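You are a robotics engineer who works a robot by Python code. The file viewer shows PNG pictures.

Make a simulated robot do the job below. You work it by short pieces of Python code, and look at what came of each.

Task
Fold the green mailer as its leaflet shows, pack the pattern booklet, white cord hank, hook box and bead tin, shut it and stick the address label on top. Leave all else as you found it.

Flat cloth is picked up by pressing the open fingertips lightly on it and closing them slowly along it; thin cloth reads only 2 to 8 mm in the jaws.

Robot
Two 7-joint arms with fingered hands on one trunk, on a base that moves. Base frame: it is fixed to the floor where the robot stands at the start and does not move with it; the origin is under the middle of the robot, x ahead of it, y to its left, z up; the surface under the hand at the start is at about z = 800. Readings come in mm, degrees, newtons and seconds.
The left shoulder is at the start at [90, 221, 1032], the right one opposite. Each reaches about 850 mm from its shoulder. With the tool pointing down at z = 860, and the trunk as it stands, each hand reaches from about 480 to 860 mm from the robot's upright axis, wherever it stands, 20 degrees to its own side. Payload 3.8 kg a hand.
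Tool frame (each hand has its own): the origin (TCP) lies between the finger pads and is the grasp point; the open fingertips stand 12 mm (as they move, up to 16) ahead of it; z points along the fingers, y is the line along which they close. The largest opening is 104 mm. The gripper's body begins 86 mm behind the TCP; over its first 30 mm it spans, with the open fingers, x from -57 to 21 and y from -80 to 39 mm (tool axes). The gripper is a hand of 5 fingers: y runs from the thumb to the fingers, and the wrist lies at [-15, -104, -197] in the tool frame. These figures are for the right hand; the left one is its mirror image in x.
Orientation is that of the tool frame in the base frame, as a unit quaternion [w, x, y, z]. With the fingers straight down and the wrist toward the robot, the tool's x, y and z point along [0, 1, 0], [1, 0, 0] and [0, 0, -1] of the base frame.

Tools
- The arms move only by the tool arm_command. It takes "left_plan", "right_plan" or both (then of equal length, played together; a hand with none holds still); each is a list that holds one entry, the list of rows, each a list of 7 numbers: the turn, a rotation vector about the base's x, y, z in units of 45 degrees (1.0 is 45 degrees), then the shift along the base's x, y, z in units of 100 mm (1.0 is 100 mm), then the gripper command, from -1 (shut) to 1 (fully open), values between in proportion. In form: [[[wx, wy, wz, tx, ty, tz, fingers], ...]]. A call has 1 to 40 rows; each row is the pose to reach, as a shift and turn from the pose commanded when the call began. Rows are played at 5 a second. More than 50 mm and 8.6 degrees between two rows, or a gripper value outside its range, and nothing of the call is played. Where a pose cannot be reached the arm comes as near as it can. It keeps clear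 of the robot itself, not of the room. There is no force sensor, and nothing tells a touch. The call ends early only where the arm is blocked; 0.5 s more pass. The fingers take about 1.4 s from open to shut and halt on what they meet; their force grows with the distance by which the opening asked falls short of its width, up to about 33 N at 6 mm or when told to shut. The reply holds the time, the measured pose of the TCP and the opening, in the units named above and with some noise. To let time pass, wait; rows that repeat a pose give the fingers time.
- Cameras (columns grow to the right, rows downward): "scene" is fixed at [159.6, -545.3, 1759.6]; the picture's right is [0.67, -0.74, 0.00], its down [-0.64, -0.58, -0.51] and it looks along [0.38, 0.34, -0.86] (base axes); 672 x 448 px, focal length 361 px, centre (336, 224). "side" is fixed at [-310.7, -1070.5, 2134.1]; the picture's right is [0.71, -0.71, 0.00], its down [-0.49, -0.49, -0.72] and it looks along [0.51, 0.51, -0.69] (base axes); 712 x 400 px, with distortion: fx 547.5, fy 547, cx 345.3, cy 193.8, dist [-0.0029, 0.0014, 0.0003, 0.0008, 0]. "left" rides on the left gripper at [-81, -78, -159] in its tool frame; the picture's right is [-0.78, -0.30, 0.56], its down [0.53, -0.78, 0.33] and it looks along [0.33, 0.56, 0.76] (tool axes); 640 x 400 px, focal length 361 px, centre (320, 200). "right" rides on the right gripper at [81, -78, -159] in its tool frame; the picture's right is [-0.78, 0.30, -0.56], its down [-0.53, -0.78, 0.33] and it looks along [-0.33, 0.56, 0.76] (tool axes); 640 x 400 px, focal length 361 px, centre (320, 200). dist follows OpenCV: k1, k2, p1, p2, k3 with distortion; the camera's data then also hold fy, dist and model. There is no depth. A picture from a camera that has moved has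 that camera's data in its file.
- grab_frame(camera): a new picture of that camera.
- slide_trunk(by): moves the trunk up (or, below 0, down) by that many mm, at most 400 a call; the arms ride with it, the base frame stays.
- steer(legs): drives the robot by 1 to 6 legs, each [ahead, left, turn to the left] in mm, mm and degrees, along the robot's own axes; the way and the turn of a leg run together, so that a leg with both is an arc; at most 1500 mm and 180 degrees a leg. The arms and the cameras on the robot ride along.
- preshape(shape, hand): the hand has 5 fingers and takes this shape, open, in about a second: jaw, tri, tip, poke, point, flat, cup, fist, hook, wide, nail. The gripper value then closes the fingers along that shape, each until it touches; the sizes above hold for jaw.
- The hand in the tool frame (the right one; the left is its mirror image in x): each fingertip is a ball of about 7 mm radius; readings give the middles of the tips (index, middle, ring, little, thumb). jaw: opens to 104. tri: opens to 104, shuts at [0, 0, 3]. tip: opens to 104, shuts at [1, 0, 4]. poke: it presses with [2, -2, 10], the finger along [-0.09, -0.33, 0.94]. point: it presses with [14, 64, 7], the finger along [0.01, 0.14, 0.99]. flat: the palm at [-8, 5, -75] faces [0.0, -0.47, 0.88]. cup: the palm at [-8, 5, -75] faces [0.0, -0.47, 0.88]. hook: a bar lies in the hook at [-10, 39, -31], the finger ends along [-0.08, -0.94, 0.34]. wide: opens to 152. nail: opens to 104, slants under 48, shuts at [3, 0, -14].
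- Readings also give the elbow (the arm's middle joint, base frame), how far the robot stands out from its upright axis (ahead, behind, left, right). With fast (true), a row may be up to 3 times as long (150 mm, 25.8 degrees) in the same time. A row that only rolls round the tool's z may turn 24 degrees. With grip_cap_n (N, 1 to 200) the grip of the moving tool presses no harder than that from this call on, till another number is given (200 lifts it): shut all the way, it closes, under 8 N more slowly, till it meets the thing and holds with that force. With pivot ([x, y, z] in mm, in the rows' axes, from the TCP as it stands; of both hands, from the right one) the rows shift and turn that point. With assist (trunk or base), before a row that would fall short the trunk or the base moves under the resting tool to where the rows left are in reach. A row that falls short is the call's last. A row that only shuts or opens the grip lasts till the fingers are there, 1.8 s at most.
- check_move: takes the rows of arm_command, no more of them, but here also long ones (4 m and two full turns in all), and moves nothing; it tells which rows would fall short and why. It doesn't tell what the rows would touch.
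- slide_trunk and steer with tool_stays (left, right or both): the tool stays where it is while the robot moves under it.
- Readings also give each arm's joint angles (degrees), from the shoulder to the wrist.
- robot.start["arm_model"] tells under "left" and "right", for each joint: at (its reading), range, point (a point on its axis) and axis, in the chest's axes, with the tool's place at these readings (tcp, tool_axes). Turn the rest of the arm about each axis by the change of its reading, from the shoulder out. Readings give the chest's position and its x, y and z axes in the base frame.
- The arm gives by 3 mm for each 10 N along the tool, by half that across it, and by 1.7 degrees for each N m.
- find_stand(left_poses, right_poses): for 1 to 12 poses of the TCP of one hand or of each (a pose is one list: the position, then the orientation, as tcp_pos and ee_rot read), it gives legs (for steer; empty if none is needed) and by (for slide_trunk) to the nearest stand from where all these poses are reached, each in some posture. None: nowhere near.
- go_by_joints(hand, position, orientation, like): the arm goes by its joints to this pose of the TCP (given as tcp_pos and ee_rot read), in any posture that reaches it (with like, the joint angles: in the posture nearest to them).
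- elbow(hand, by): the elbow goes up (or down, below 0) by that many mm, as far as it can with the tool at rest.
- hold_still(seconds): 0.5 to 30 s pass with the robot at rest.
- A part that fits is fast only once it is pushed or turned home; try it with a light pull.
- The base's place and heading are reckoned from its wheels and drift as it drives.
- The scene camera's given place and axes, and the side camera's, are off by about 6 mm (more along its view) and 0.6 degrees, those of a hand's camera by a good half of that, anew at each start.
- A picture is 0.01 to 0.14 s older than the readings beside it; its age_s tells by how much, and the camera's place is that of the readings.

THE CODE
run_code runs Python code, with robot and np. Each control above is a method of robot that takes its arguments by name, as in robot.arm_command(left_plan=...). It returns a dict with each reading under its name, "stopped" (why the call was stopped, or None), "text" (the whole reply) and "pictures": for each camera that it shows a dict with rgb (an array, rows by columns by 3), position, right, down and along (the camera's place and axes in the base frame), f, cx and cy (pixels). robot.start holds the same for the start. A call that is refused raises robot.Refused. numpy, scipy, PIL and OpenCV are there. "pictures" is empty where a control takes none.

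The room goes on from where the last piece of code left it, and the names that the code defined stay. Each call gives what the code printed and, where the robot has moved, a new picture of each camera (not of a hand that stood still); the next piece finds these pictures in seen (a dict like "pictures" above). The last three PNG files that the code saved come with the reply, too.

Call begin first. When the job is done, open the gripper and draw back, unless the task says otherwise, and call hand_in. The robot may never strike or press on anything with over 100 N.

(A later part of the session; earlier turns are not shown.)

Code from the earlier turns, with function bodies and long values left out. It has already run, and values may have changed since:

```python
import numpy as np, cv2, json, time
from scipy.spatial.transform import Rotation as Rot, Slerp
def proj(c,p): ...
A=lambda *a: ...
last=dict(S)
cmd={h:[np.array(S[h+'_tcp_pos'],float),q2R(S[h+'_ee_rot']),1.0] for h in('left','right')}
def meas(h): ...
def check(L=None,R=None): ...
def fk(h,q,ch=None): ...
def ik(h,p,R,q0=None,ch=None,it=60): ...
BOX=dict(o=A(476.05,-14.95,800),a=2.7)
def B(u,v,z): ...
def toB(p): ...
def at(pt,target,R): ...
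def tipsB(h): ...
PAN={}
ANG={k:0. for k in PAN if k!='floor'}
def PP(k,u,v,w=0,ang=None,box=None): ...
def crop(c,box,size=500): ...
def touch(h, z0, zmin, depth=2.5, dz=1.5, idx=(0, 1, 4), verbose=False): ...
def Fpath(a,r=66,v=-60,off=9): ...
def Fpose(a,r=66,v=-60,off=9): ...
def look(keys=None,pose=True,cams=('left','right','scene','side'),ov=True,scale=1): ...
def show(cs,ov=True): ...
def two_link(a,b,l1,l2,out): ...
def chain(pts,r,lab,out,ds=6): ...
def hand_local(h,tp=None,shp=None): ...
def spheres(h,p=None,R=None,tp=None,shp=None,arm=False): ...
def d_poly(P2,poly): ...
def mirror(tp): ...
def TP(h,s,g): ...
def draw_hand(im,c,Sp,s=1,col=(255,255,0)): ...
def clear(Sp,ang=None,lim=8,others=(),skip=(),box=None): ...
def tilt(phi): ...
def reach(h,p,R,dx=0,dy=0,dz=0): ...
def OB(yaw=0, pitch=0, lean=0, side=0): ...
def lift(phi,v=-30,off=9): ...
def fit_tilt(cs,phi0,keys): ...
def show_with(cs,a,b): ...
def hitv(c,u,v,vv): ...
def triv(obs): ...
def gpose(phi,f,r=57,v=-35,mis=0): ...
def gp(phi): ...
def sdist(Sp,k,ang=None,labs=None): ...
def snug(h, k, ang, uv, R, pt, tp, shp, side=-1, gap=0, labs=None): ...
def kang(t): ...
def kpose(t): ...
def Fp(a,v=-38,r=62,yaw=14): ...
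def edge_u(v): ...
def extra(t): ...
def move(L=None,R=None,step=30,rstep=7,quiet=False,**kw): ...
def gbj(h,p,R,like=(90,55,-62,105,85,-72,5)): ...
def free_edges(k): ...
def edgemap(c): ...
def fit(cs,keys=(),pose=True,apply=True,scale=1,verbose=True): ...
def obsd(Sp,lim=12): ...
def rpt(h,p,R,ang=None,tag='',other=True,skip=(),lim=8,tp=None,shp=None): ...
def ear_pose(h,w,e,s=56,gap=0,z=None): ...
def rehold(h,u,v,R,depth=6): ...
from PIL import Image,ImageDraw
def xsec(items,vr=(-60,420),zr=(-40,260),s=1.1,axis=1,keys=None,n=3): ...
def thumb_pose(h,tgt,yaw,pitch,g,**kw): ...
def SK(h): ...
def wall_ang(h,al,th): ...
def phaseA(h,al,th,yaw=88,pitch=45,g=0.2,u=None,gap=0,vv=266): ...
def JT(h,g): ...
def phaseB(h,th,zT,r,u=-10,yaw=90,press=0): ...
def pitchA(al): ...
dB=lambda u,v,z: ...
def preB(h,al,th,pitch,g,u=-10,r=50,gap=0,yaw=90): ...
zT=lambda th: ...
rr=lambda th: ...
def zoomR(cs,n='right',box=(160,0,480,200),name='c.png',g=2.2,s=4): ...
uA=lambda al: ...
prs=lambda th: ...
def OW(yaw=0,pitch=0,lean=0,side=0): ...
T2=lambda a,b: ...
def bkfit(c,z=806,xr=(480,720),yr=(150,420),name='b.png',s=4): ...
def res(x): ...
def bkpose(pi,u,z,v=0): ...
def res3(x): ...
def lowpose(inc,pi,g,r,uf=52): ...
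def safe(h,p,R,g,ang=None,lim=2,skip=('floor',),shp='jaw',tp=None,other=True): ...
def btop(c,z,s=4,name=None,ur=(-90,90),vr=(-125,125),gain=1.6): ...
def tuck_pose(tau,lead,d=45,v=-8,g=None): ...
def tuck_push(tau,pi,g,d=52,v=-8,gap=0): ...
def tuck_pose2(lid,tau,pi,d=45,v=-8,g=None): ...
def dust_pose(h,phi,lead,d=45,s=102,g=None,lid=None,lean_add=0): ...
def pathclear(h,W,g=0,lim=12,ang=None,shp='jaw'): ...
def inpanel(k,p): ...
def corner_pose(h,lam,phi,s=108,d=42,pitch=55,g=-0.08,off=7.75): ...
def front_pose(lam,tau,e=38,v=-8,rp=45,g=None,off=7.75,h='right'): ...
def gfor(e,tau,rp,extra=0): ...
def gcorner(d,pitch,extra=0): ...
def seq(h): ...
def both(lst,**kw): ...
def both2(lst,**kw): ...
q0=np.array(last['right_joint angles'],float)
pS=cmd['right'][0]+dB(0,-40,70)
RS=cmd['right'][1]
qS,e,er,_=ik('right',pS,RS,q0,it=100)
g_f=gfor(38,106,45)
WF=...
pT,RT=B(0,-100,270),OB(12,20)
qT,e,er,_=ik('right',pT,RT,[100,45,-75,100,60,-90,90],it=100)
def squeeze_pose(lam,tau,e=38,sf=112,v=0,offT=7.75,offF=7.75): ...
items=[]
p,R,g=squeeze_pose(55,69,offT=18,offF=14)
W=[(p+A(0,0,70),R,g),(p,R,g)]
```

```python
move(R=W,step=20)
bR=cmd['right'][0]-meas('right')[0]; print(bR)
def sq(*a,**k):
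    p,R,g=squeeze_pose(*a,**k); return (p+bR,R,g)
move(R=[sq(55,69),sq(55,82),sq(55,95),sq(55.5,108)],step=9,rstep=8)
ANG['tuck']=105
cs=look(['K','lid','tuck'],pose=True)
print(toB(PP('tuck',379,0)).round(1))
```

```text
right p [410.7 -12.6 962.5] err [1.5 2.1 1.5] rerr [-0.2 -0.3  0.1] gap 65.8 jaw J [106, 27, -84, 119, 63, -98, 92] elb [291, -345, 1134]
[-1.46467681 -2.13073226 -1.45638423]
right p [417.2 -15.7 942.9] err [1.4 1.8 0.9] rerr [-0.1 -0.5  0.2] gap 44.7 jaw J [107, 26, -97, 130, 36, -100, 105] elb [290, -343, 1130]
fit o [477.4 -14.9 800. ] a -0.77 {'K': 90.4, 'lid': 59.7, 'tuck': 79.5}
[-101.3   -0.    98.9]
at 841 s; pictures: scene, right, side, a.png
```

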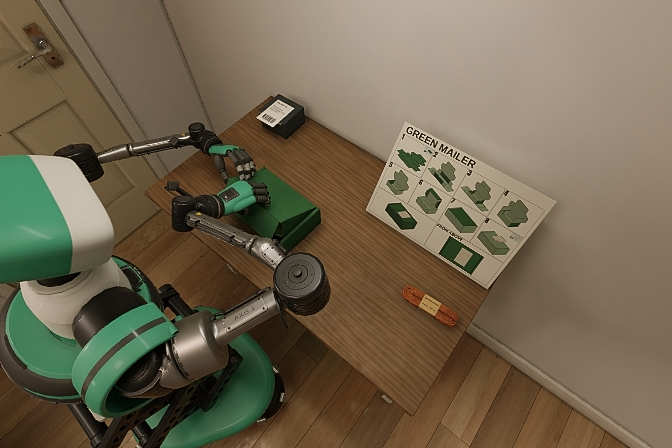

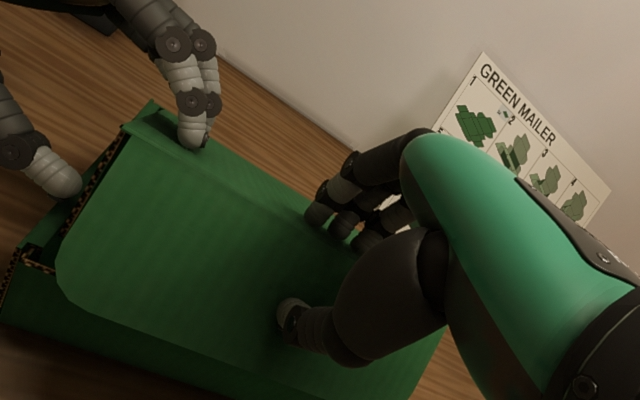

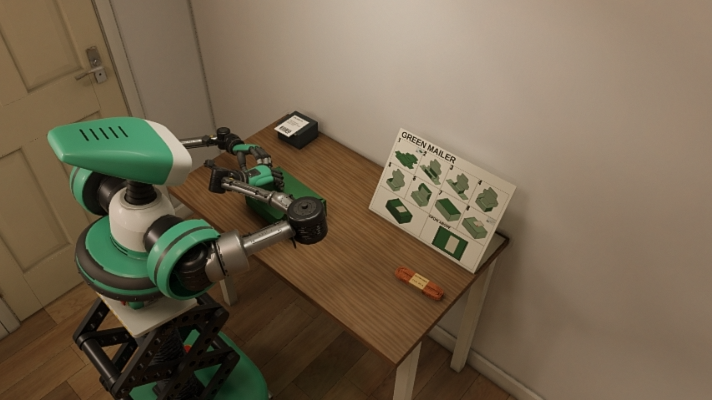

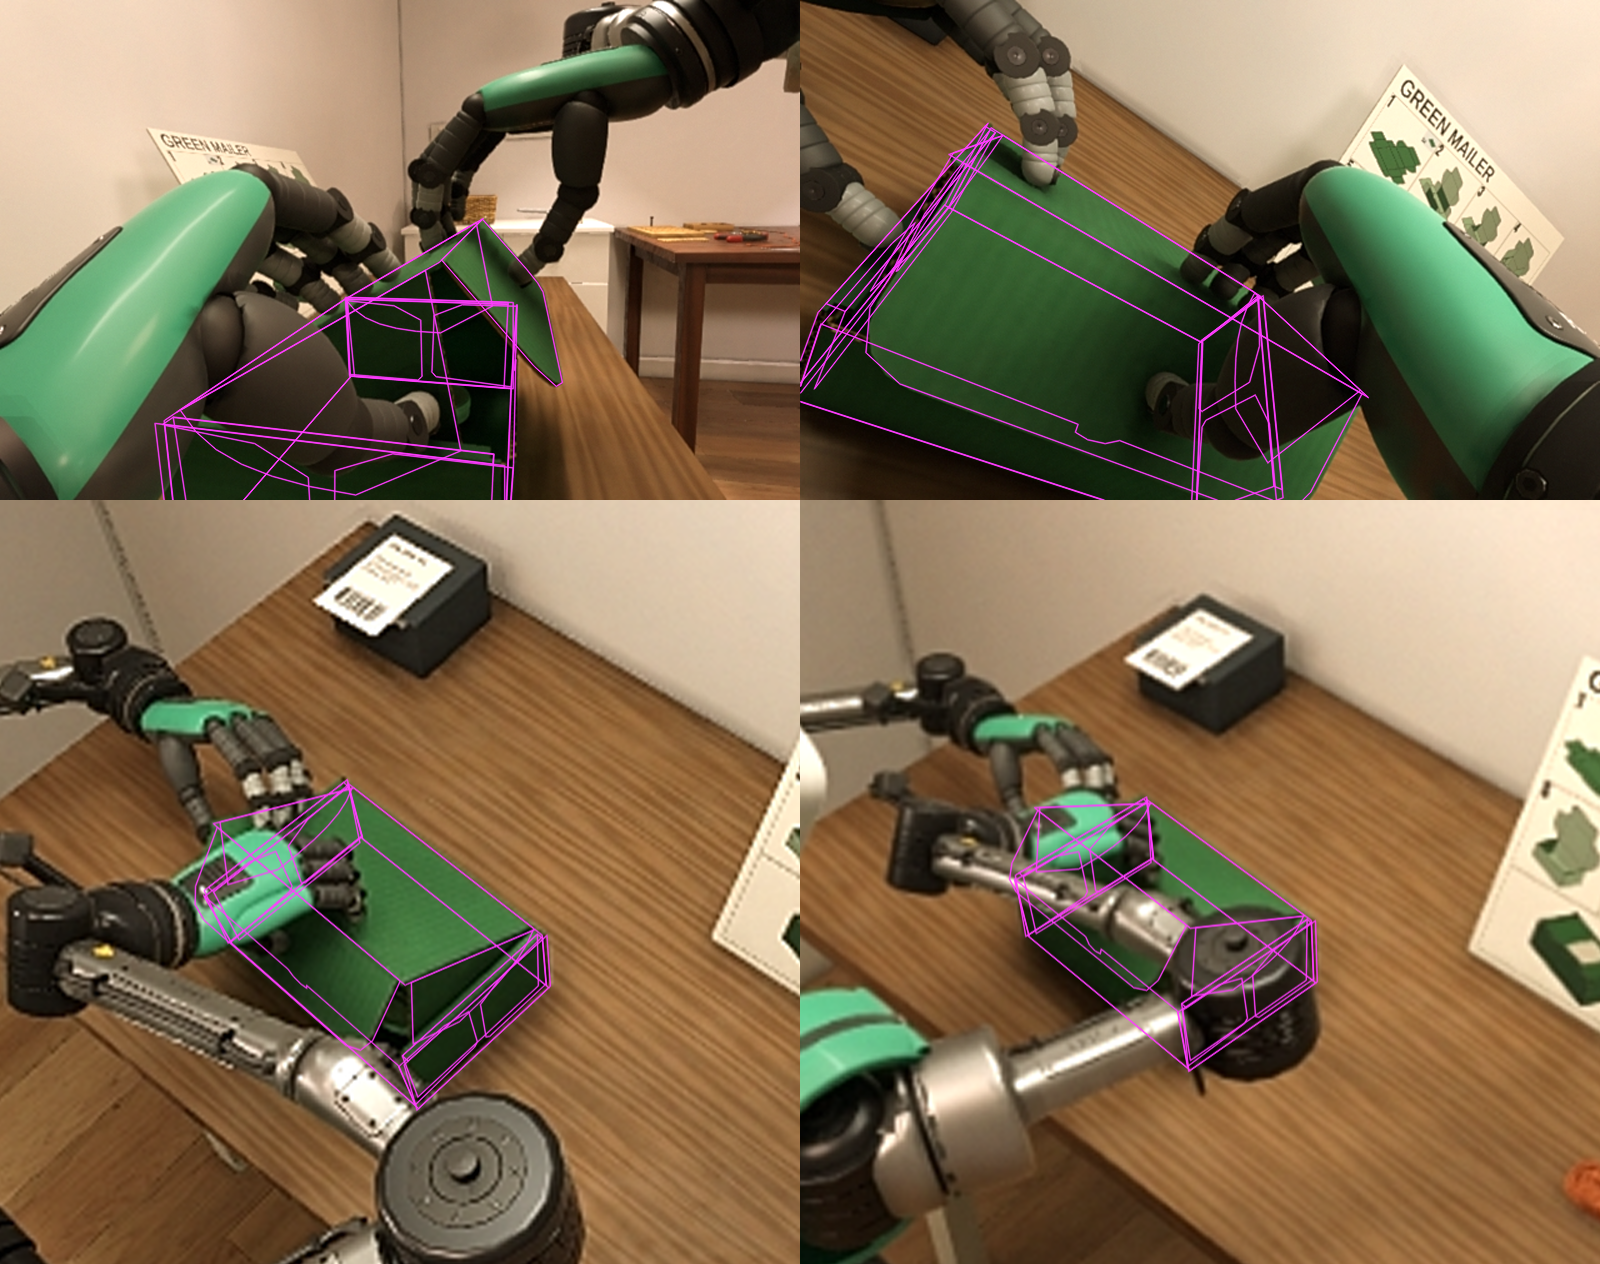

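```python
pr,Rr,gr=cmd['right']
move(R=[(pr+dB(-14,0,8),Rr,0.1),(pr+dB(-20,0,55),OB(0,8),0.2)],step=8)
pl,Rl,gl=cmd['left']
move(L=[(pl+dB(5,8,14),Rl,None),(pl+dB(10,35,40),Rl,None)],step=10)
ANG['tuck']=69
cs=look(['K','lid','tuck'],pose=True)
def stop_pose(yaw,pitch,lean,g,v=20,z=45,gap=0):
    R=OB(yaw,pitch,lean); return at(A(*JT('left',g)[0]),B(77.3+7+gap,v,z),R),R,g
for yaw,pitch,lean,g,v in [(-90,10,15,-0.8,15),(-90,20,20,-0.8,15),(-75,10,20,-0.8,15),(-60,0,10,1,45),(-70,10,10,1,30),(-90,30,10,-0.8,15),(-90,40,20,-0.8,15)]:
    p,R,g=stop_pose(yaw,pitch,lean,g,v)
    rpt('left',p,R,tag=f'{yaw} {pitch} {lean} {g} {toB(p).round()}',tp=JT('left',g),shp='jaw',lim=15,other=False)
```

```text
right p [396.8 -16.  997.8] err [1.  1.2 0.8] rerr [-0.2 -0.   0.3] gap 60.3 jaw J [109, 29, -83, 128, 57, -99, 93] elb [285, -356, 1148]
left p [457.2 122.8 962.4] err [-0.   1.6 -2. ] rerr [0.  0.2 0.2] gap 51.4 jaw J [60, 56, -54, 83, -17, 71, 119] elb [179, 436, 999]
fit o [478.1 -16.2 800. ] a -0.68 {'K': 90.3, 'lid': 52.1, 'tuck': 66.1}
-90 10 15 -0.8 [91. 27. 45.] ok[85, 10, -64, 30, 112, -85, -69] index-K-:-0 thumb-K-:4 index-lid-:8 thumb-lid-:9 
-90 20 20 -0.8 [90. 27. 42.] ok[84, 5, -54, 16, 111, -90, -75] index-K-:-0 thumb-K-:3 index-lid-:11 thumb-lid-:8 
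-75 10 20 -0.8 [88. 28. 45.] ok[82, 18, -65, 48, 107, -76, -46] index-K-:-0 thumb-K-:-2 index-lid-:13 thumb-lid-:4 
-60 0 10 1 [61. 99. 53.] ok[82, 39, -70, 80, 94, -68, -22] index-K-:-0 middle-K-:14 index-lid-:-0 thumb-lid-:9 thumb-oL-:14 thumb-sL-:14 thumb-dL-:9 
-70 10 10 1 [69. 87. 41.] ok[75, 38, -64, 75, 103, -65, -41] index-K-:-1 thumb-K+:9 index-lid-:-1 thumb-lid-:8 thumb-eKL-:4 thumb-oL-:-1 thumb-sL-:-1 thumb-iL+:5 thumb-dL-:8 
-90 30 10 -0.8 [90. 27. 41.] ok[72, 18, -51, 43, 118, -78, -76] index-K-:-0 thumb-K-:-1 index-lid-:6 thumb-lid-:0 thumb-sL-:14 thumb-iL-:14 thumb-dL+:11 
-90 40 20 -0.8 [89. 26. 39.] ok[72, 12, -45, 27, 123, -85, -78] index-K-:-0 thumb-K-:0 index-lid-:11 thumb-lid-:3 thumb-eKL+:8 thumb-oL+:7 thumb-sL-:8 thumb-iL-:8 thumb-dL+:7
at 845 s; pictures: scene, right, left, side, a.png
```

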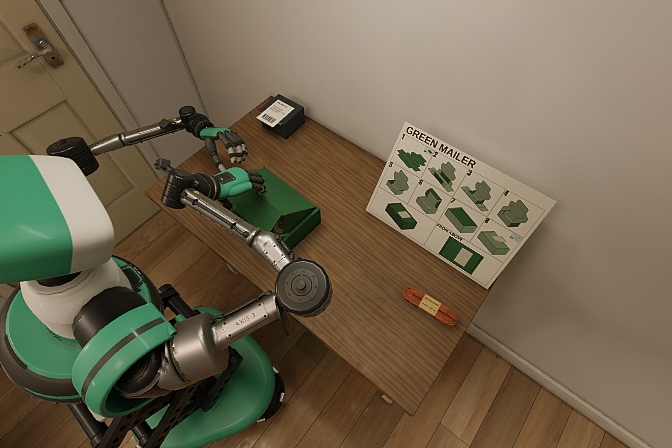

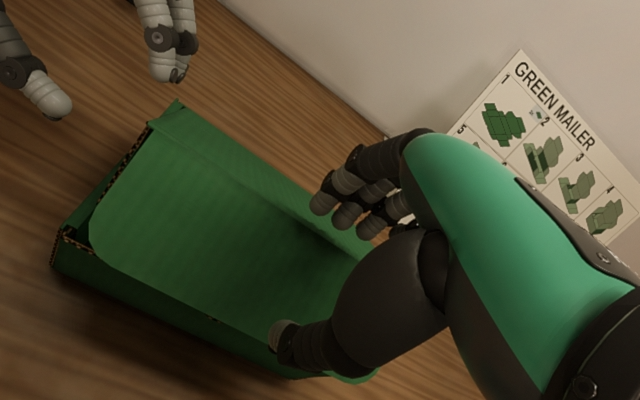

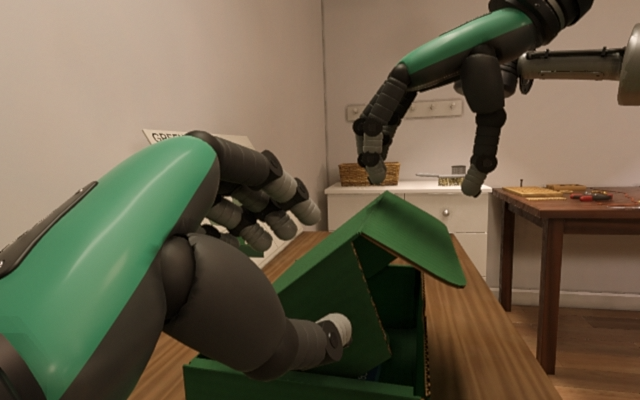

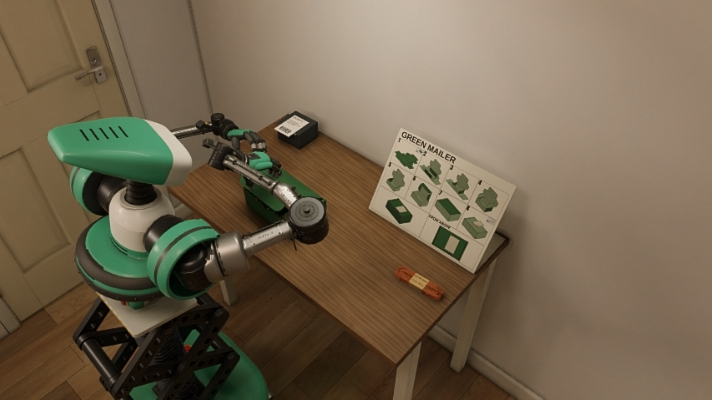

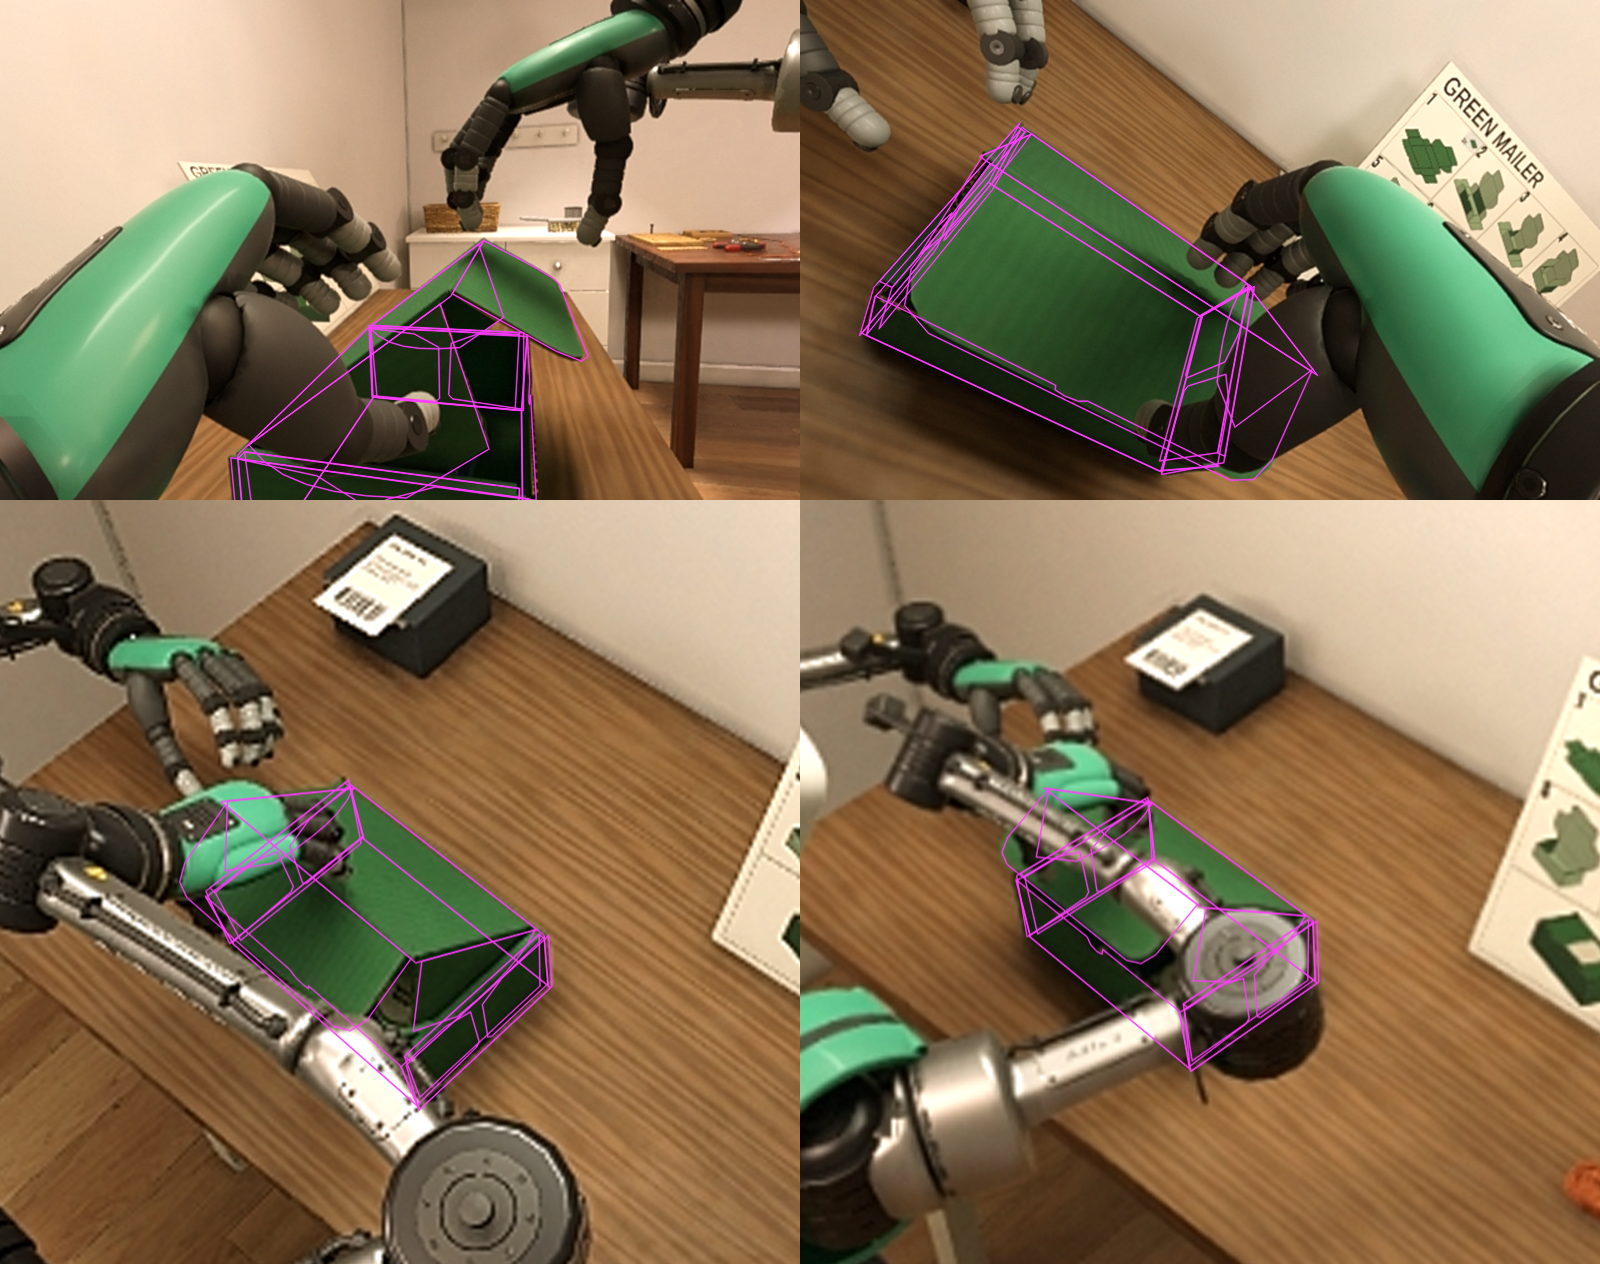

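```python
for yaw,pitch,lean,g,v in [(-84,0,12,0,-15),(-84,0,16,0,-15),(-83,5,14,0,-15),(-85,0,14,0.3,-20)]:
    p,R,g=stop_pose(yaw,pitch,lean,g,v,z=48)
    rpt('left',p,R,tag=f'{yaw} {pitch} {lean} {g} {toB(p).round()}',tp=JT('left',g),shp='jaw',lim=15,other=False)
    print([toB(p+R.apply(t)).round(1).tolist() for t in JT('left',g)])
p,R,g=stop_pose(-84,0,14,0,-15,z=48,gap=8)
WLs=[(B(20,150,175),OB(-88,30,lean=25),0),(B(95,100,165),R,0),(p+dB(14,0,70),R,0),(p,R,0),stop_pose(-84,0,14,0,-15,z=48,gap=0)]
pathclear('left',WLs,lim=6)
r=check(L=WLs)
```

```text
-84 0 12 0 [88. 18. 51.] ok[87, 13, -70, 44, 104, -80, -54] index-K-:-0 thumb-K-:-1 index-lid-:7 thumb-lid-:5 
[[84.3, -15.0, 48.0], [100.8, -13.6, 44.3], [117.2, -13.4, 44.3], [135.2, -12.9, 53.1], [84.0, 50.4, 48.7]]
-84 0 16 0 [88. 18. 51.] ok[88, 8, -70, 34, 106, -84, -57] index-K-:-0 thumb-K-:-1 index-lid-:9 thumb-lid-:7 
[[84.3, -15.0, 48.0], [100.5, -13.6, 43.1], [116.8, -13.4, 42.0], [135.5, -12.9, 49.6], [84.0, 50.4, 48.7]]
-83 5 14 0 [87. 18. 48.] ok[84, 15, -67, 45, 106, -79, -54] index-K-:-0 thumb-K-:-4 index-lid-:8 thumb-lid-:4 
[[84.3, -15.0, 48.0], [100.7, -13.3, 43.7], [117.0, -12.5, 43.3], [135.2, -10.7, 51.6], [81.6, 50.2, 43.5]]
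-85 0 14 0.3 [88. 21. 51.] ok[88, 11, -70, 38, 106, -83, -57] index-K-:-0 thumb-K-:-1 index-lid-:7 thumb-lid-:6 
[[84.3, -20.0, 48.0], [100.7, -18.9, 43.7], [117.0, -18.9, 43.1], [135.4, -18.7, 51.3], [83.8, 61.0, 48.7]]
25 [88. 18. 51.] index-K-:-0 thumb-K-:-1 thumb-lid-:6
every row is in reach
left fingertips at the last pose, as now bent (base frame): [[563.0, -32.0, 846.0], [580.0, -30.0, 842.0], [597.0, -28.0, 841.0], [614.0, -30.0, 850.0], [563.0, 35.0, 847.0]]
at 845 s; pictures: scene, side
```

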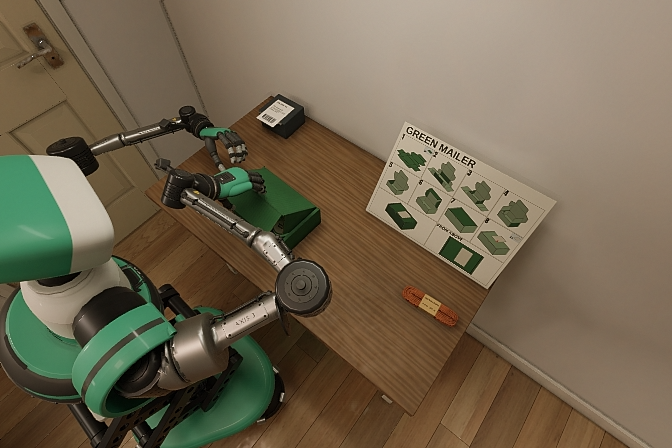

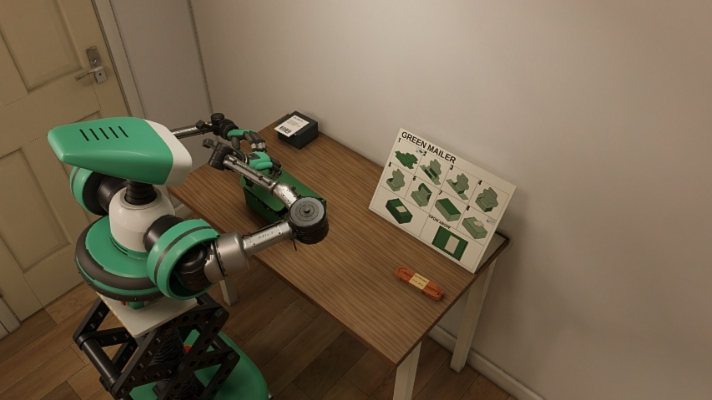

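```python
WLs[-1]=stop_pose(-84,0,14,0,-15,z=46,gap=-3)
move(L=WLs[:-1],step=22,rstep=6)
move(L=WLs[-1],step=4)
cs=look(['K','lid','tuck','F'],pose=True)
print(tipsB('left'))
```

```text
left p [5.747e+02 6.000e-01 8.490e+02] err [ 0.5  0.  -1.8] rerr [ 0.  -0.1  0.1] gap 51.4 jaw J [91, 8, -79, 33, -66, 81, 121] elb [317, 216, 1063]
left p [563.9   1.5 847.7] err [ 0.7  0.8 -1.1] rerr [ 0.  -0.1  0.1] gap 51.7 jaw J [90, 13, -79, 42, -66, 78, 124] elb [313, 238, 1058]
fit o [476.2 -16.2 800. ] a -0.62 {'K': 90.5, 'lid': 50.9, 'tuck': 65.2, 'F': 86.0}
[[ 83.94232019 -15.16988897  44.55694566]
 [100.88733248 -12.41234045  40.15212051]
 [118.98813495 -11.55444539  39.99411367]
 [134.84201152 -13.56669035  48.73799541]
 [ 84.16782972  52.21581324  45.01113058]]
at 851 s; pictures: scene, left, side, a.png
```

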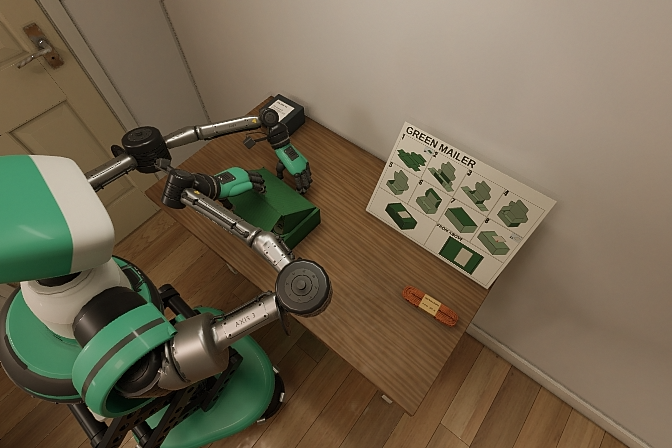

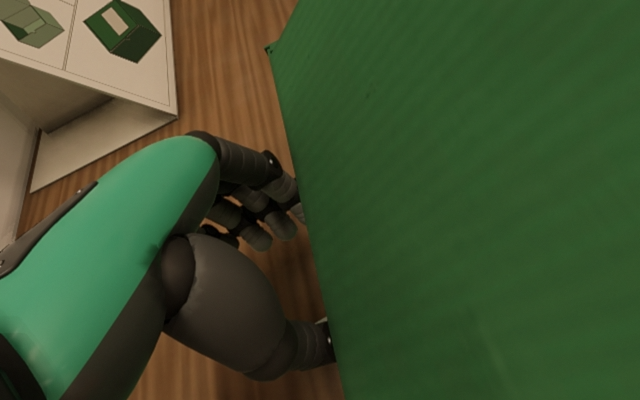

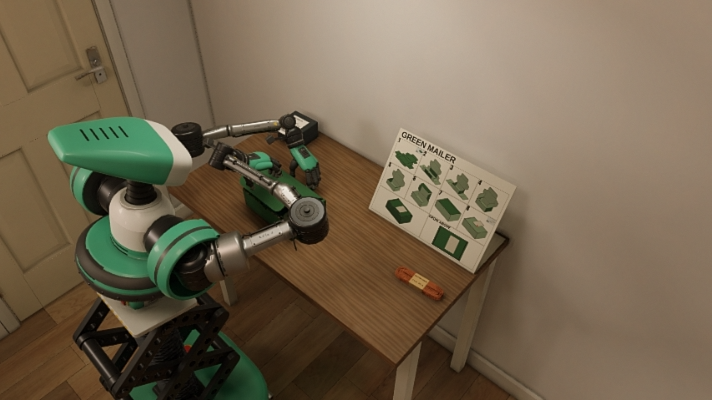

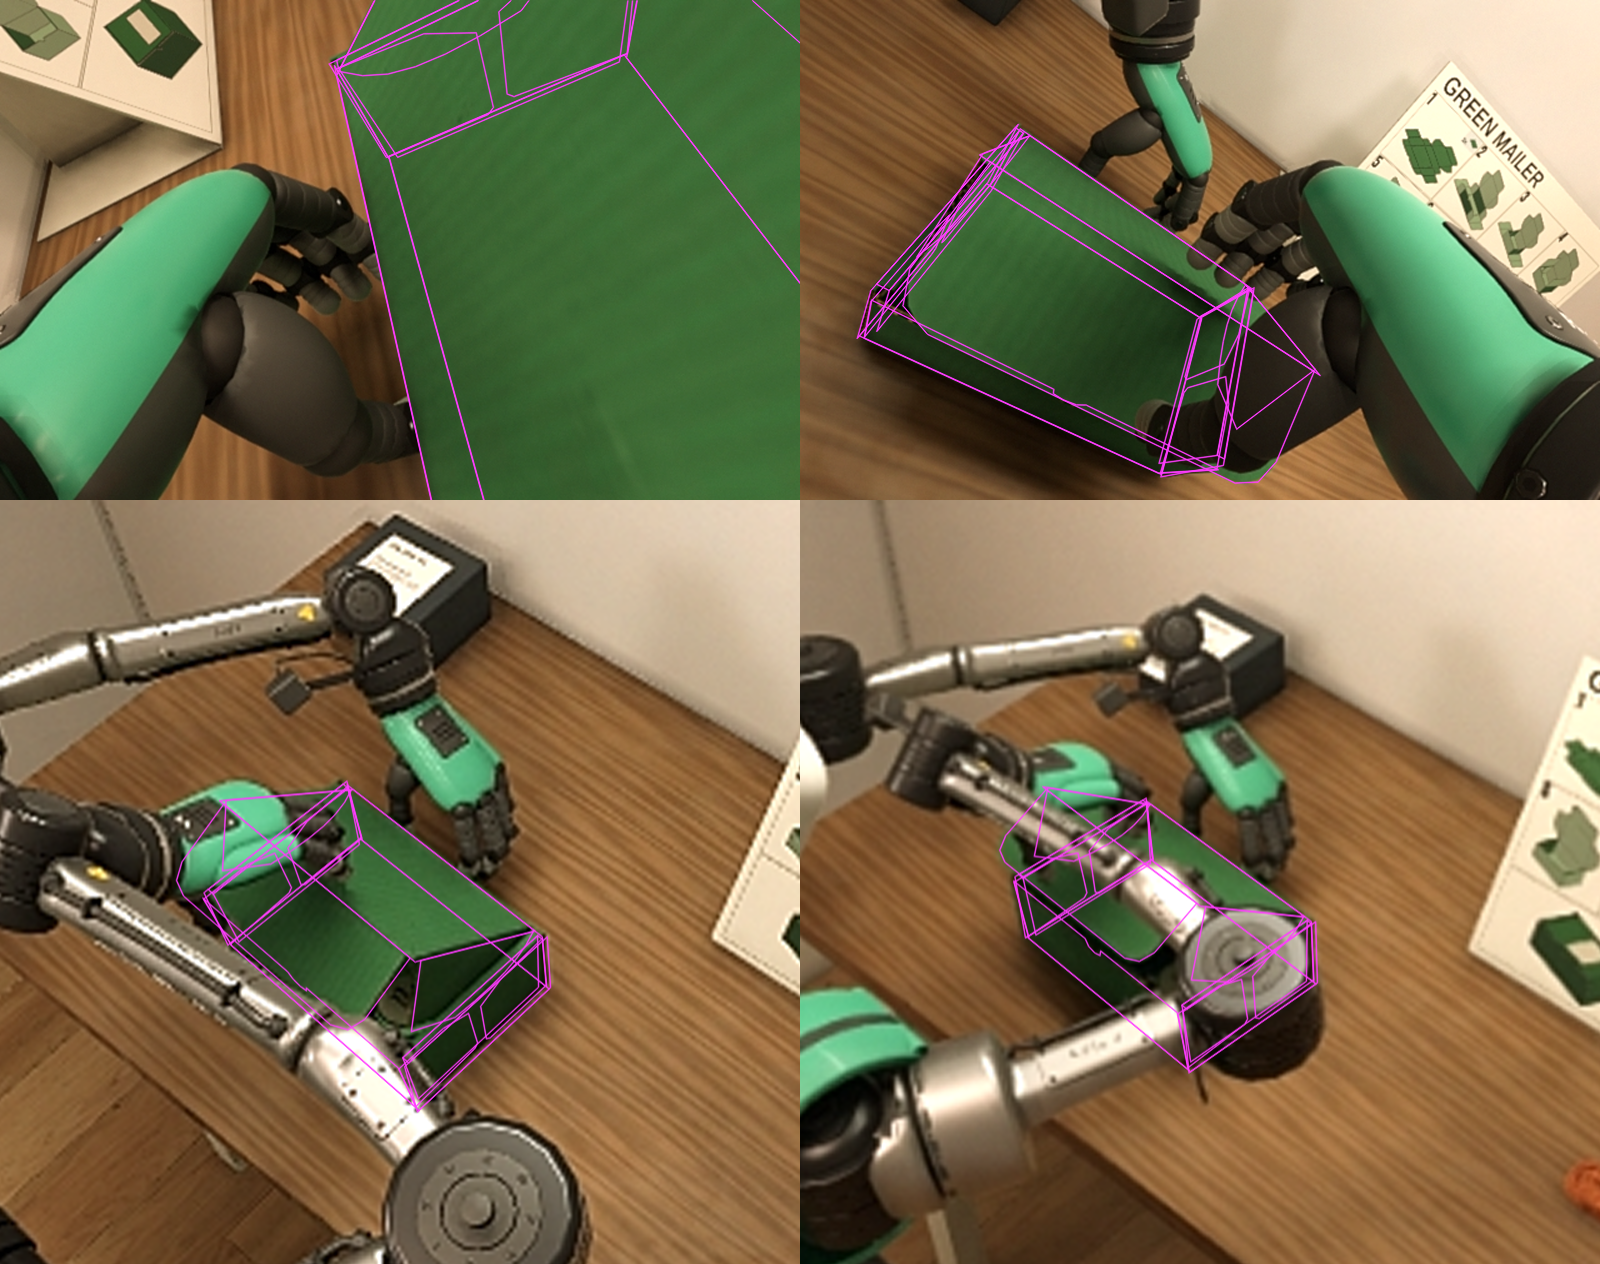

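```python
K_=dict(e=40,v=12)
p,R,g=squeeze_pose(51.5,66,offT=18,offF=14,**K_)
move(R=[(p+A(0,0,25),R,g),(p,R,g)],step=15)
bR=cmd['right'][0]-meas('right')[0]; print(bR)
move(R=[sq(51.5,66,offF=10,**K_),sq(51.5,80,offF=10,**K_),sq(51.5,94,offF=9,**K_),sq(52,108,offF=8,**K_)],step=9,rstep=8)
ANG['tuck']=102; ANG['lid']=53
cs=look(['K','lid','tuck'],pose=True)
print(toB(PP('tuck',379,0)).round(1))
```

```text
right p [434.6  -2.3 969.7] err [1.8 1.2 0.6] rerr [-0.1  0.2  0.1] gap 67.1 jaw J [106, 25, -82, 110, 67, -94, 82] elb [296, -342, 1132]
[-1.81046969 -1.18931211 -0.62280156]
right p [437.2  -4.4 950.8] err [-1.3  0.4  1.8] rerr [-0.3 -0.3  0.2] gap 50.6 jaw J [106, 27, -94, 126, 38, -95, 98] elb [295, -345, 1126]
fit o [476.2 -16.7 800. ] a 0.17 {'K': 90.3, 'lid': 55.8, 'tuck': 87.9}
[-91.3   0.  104.3]
at 854 s; pictures: scene, right, side, a.png
```

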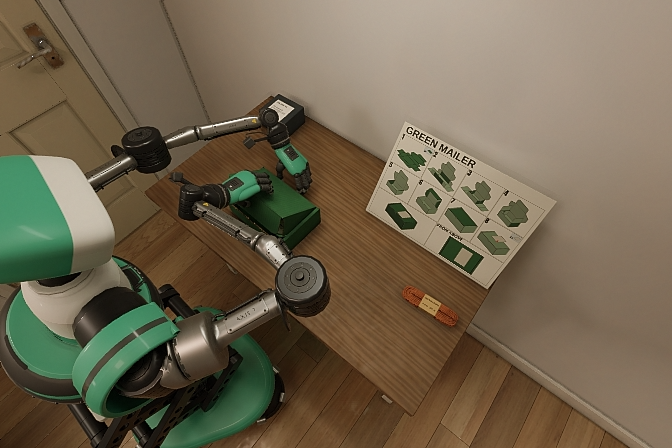

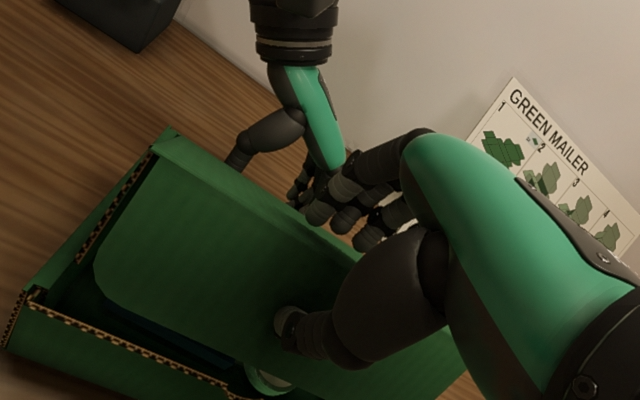

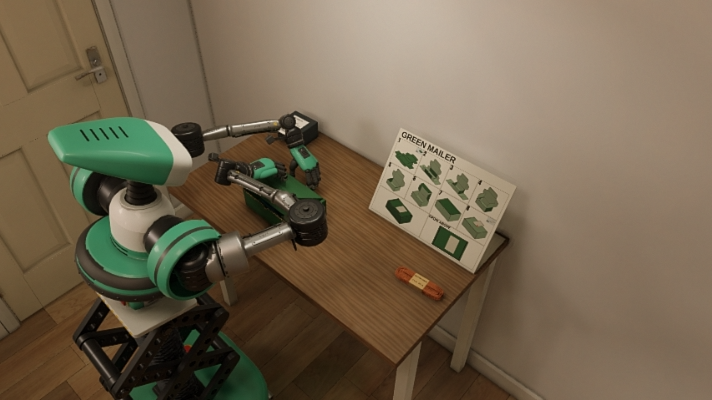

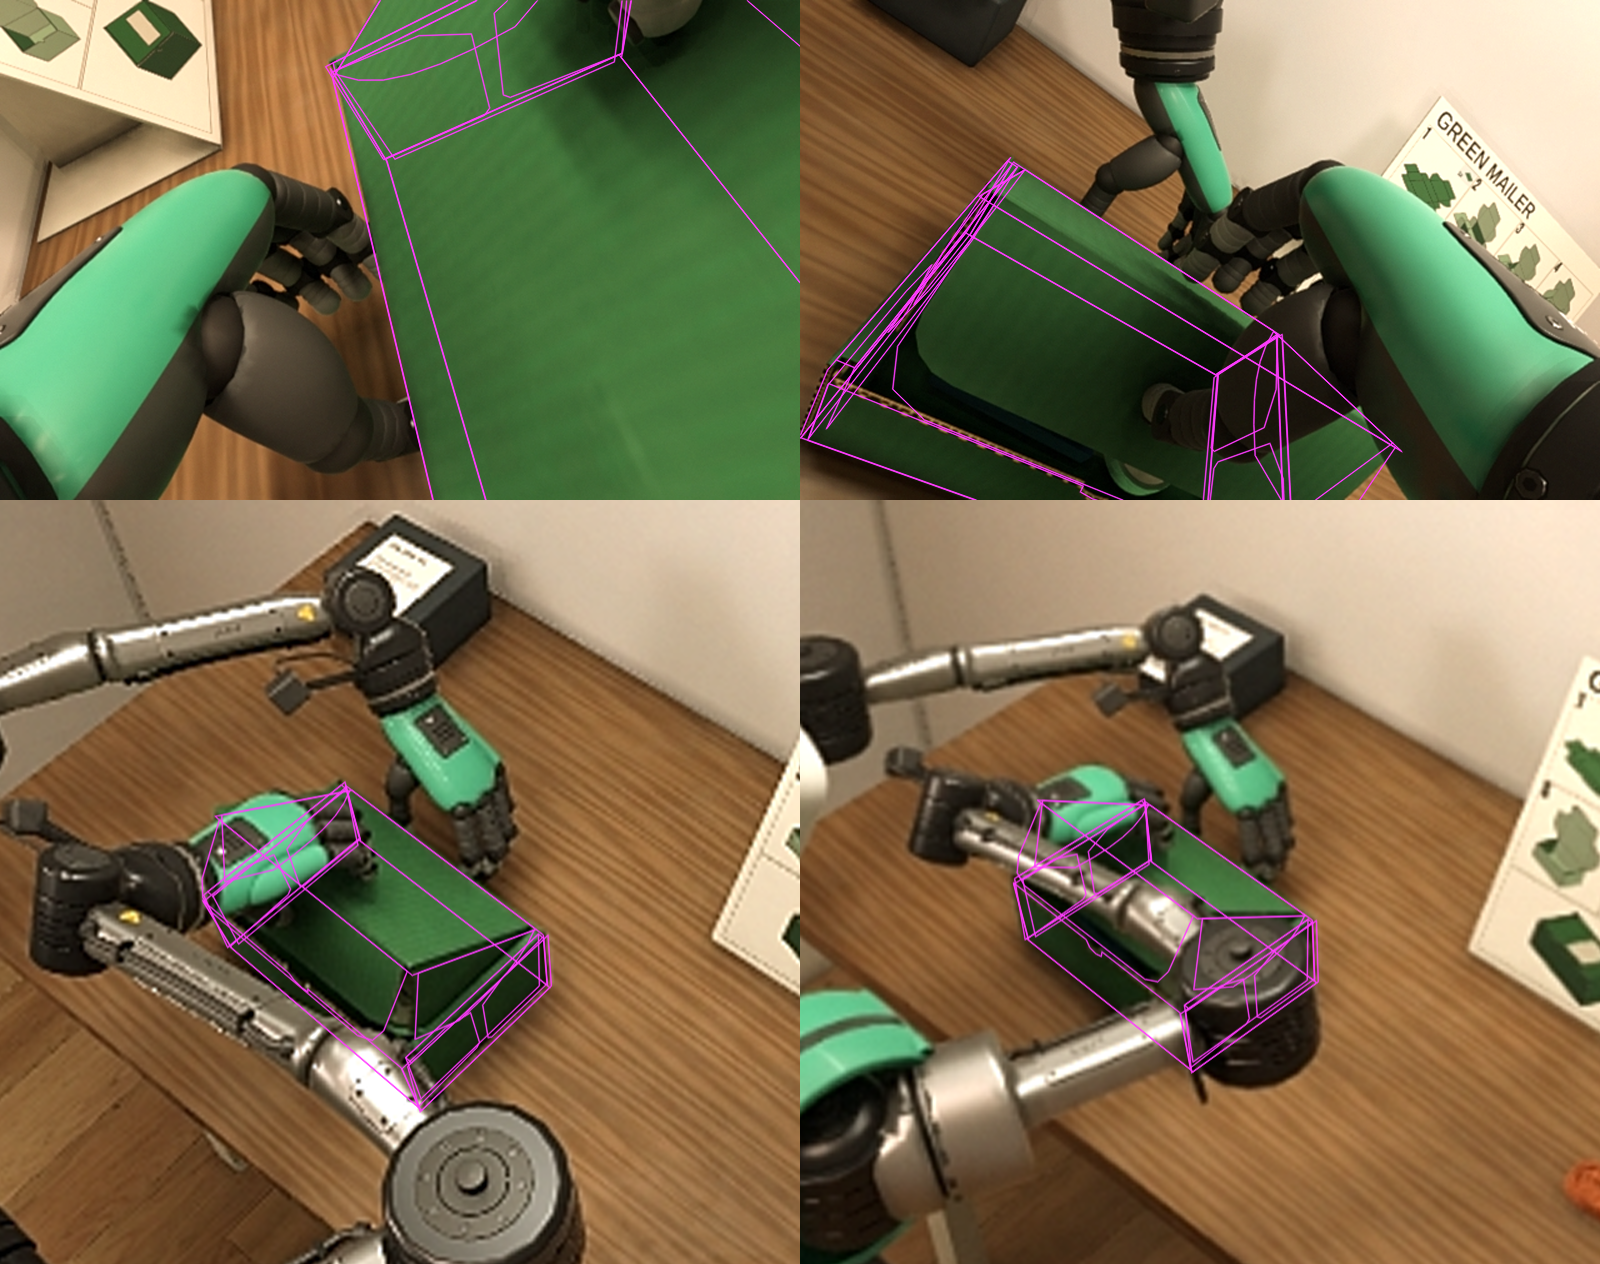

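```python
print(cmd['right'][2])
def overlay(c,items,fn='b.png',s=2,gam=0.55,crop=None):
    im=(255*(c['rgb']/255.)**gam).astype(np.uint8); im=Image.fromarray(im).resize((im.shape[1]*s,im.shape[0]*s),Image.BICUBIC); d=ImageDraw.Draw(im)
    for k,ang,col in items:
        P=[tuple((np.array(proj(c,PP(k,*uv,0,ang=ang))).ravel()[:2]+.5)*s) for uv in PAN[k][3]]
        d.line(P+P[:1],fill=col,width=1)
    if crop: im=im.crop([x*s for x in crop])
    im.save(fn)
overlay(cs['right'],[('tuck',{'tuck':t,'lid':55.5},col) for t,col in [(96,'red'),(102,'yellow'),(108,'cyan')]]+[('F',{},'white')],s=3,crop=(0,100,420,400))
```

```text
-0.12958371646357092
at 854 s; pictures: b.png
```

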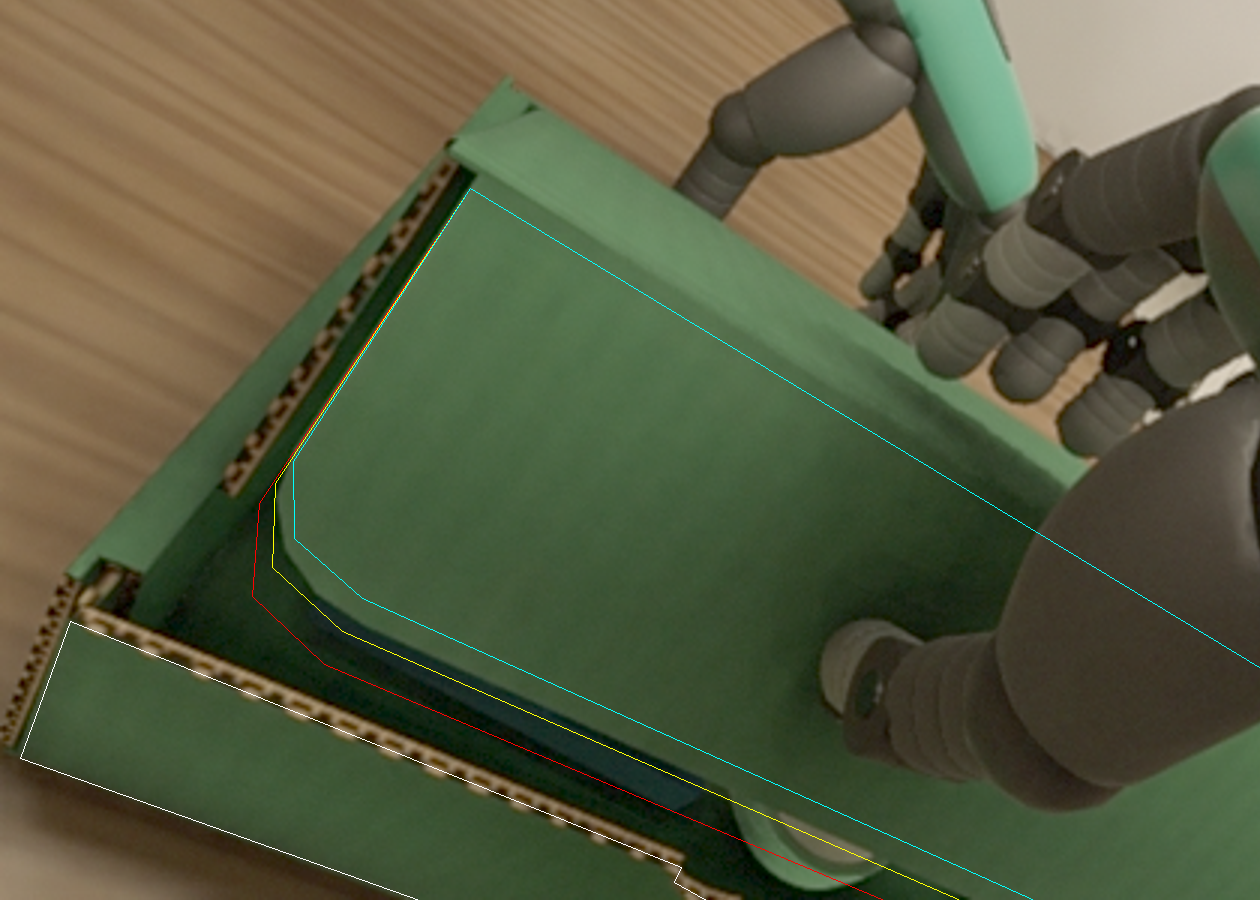

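```python
BOX['a']=-0.4
move(R=[sq(54,114,offF=7,**K_),sq(58,114,offF=7,**K_),sq(62.5,114,offF=7,**K_)],step=9,rstep=8)
ANG['tuck']=108; ANG['lid']=63
cs=look(['K','lid'],pose=True)
overlay(cs['right'],[('tuck',{'tuck':t},col) for t,col in [(102,'yellow'),(108,'cyan')]]+[('F',{},'white')],s=3,crop=(0,100,420,400))
```

```text
right p [429.7  -3.4 927.3] err [0.1 2.  1. ] rerr [0.2 0.  0.5] gap 44.3 jaw J [104, 24, -104, 131, 18, -100, 107] elb [296, -338, 1114]
fit o [476.7 -18.5 800. ] a 0.42 {'K': 89.4, 'lid': 69.7}
Traceback (most recent call last):
  File "code183", line 4, in <module>
    cs=look(['K','lid'],pose=True)
  File "code32", line 6, in look
    show(cs,ov); return cs
    ~~~~^^^^^^^
  File "code32", line 9, in show
    hs=[overlay(cs[n],1.25,only=only) for n in('left','right')]
        ~~~~~~~^^^^^^^^^^^^^^^^^^^^^^
TypeError: overlay() got an unexpected keyword argument 'only'
at 855 s; pictures: scene, right, side
```

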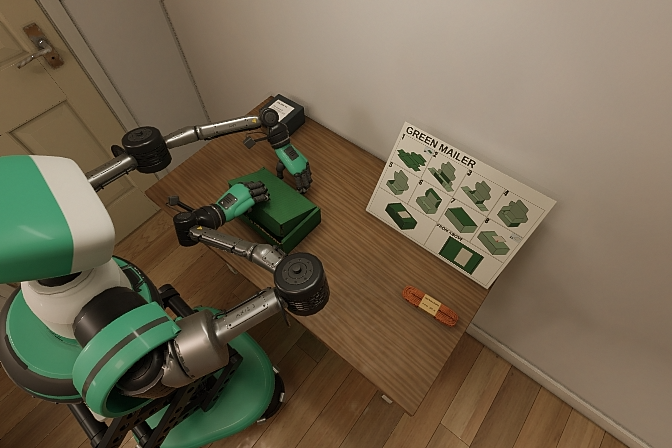

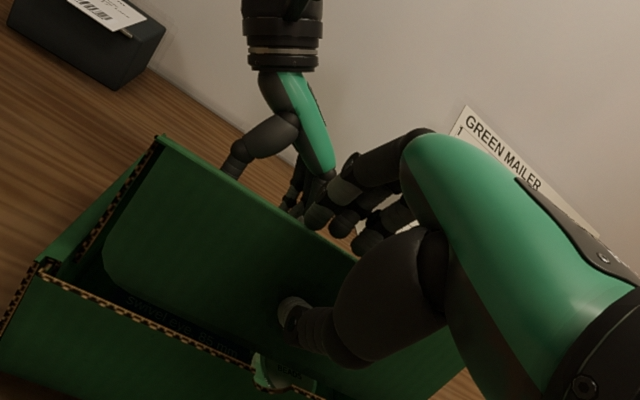

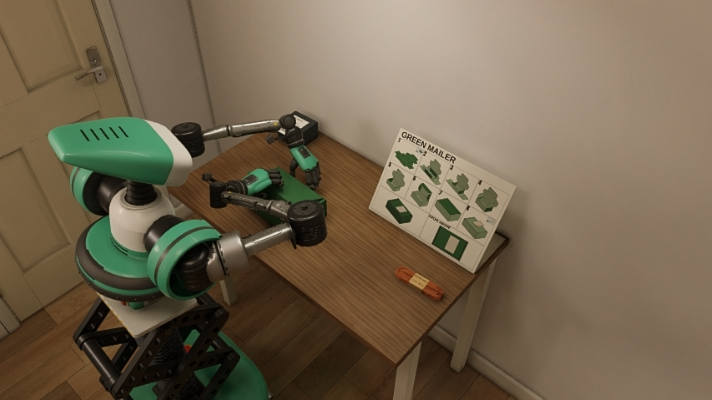

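```python
ovl=overlay
import linecache,re
src=None
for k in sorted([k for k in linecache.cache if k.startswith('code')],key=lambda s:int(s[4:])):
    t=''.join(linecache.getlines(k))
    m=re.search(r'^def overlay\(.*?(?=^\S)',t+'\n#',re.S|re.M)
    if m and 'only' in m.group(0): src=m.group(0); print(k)
print(src); exec(src,globals())
ANG['lid']=63; BOX['a']=-0.2; BOX['o']=A(476.5,-17,800); ANG['K']=90
cs=look(None)
ovl(cs['right'],[('tuck',{'tuck':t},col) for t,col in [(106,'yellow'),(112,'cyan')]]+[('F',{},'white')],s=3,crop=(0,100,420,400))
```

```text
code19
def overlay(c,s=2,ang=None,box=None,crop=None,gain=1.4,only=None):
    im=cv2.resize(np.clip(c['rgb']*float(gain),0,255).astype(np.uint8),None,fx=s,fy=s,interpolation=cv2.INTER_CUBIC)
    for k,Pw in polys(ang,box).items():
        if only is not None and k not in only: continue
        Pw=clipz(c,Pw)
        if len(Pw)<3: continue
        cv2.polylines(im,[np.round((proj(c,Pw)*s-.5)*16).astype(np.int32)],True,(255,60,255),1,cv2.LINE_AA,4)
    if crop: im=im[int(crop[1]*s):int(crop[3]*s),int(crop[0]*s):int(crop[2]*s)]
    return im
at 855 s; pictures: a.png, b.png
```

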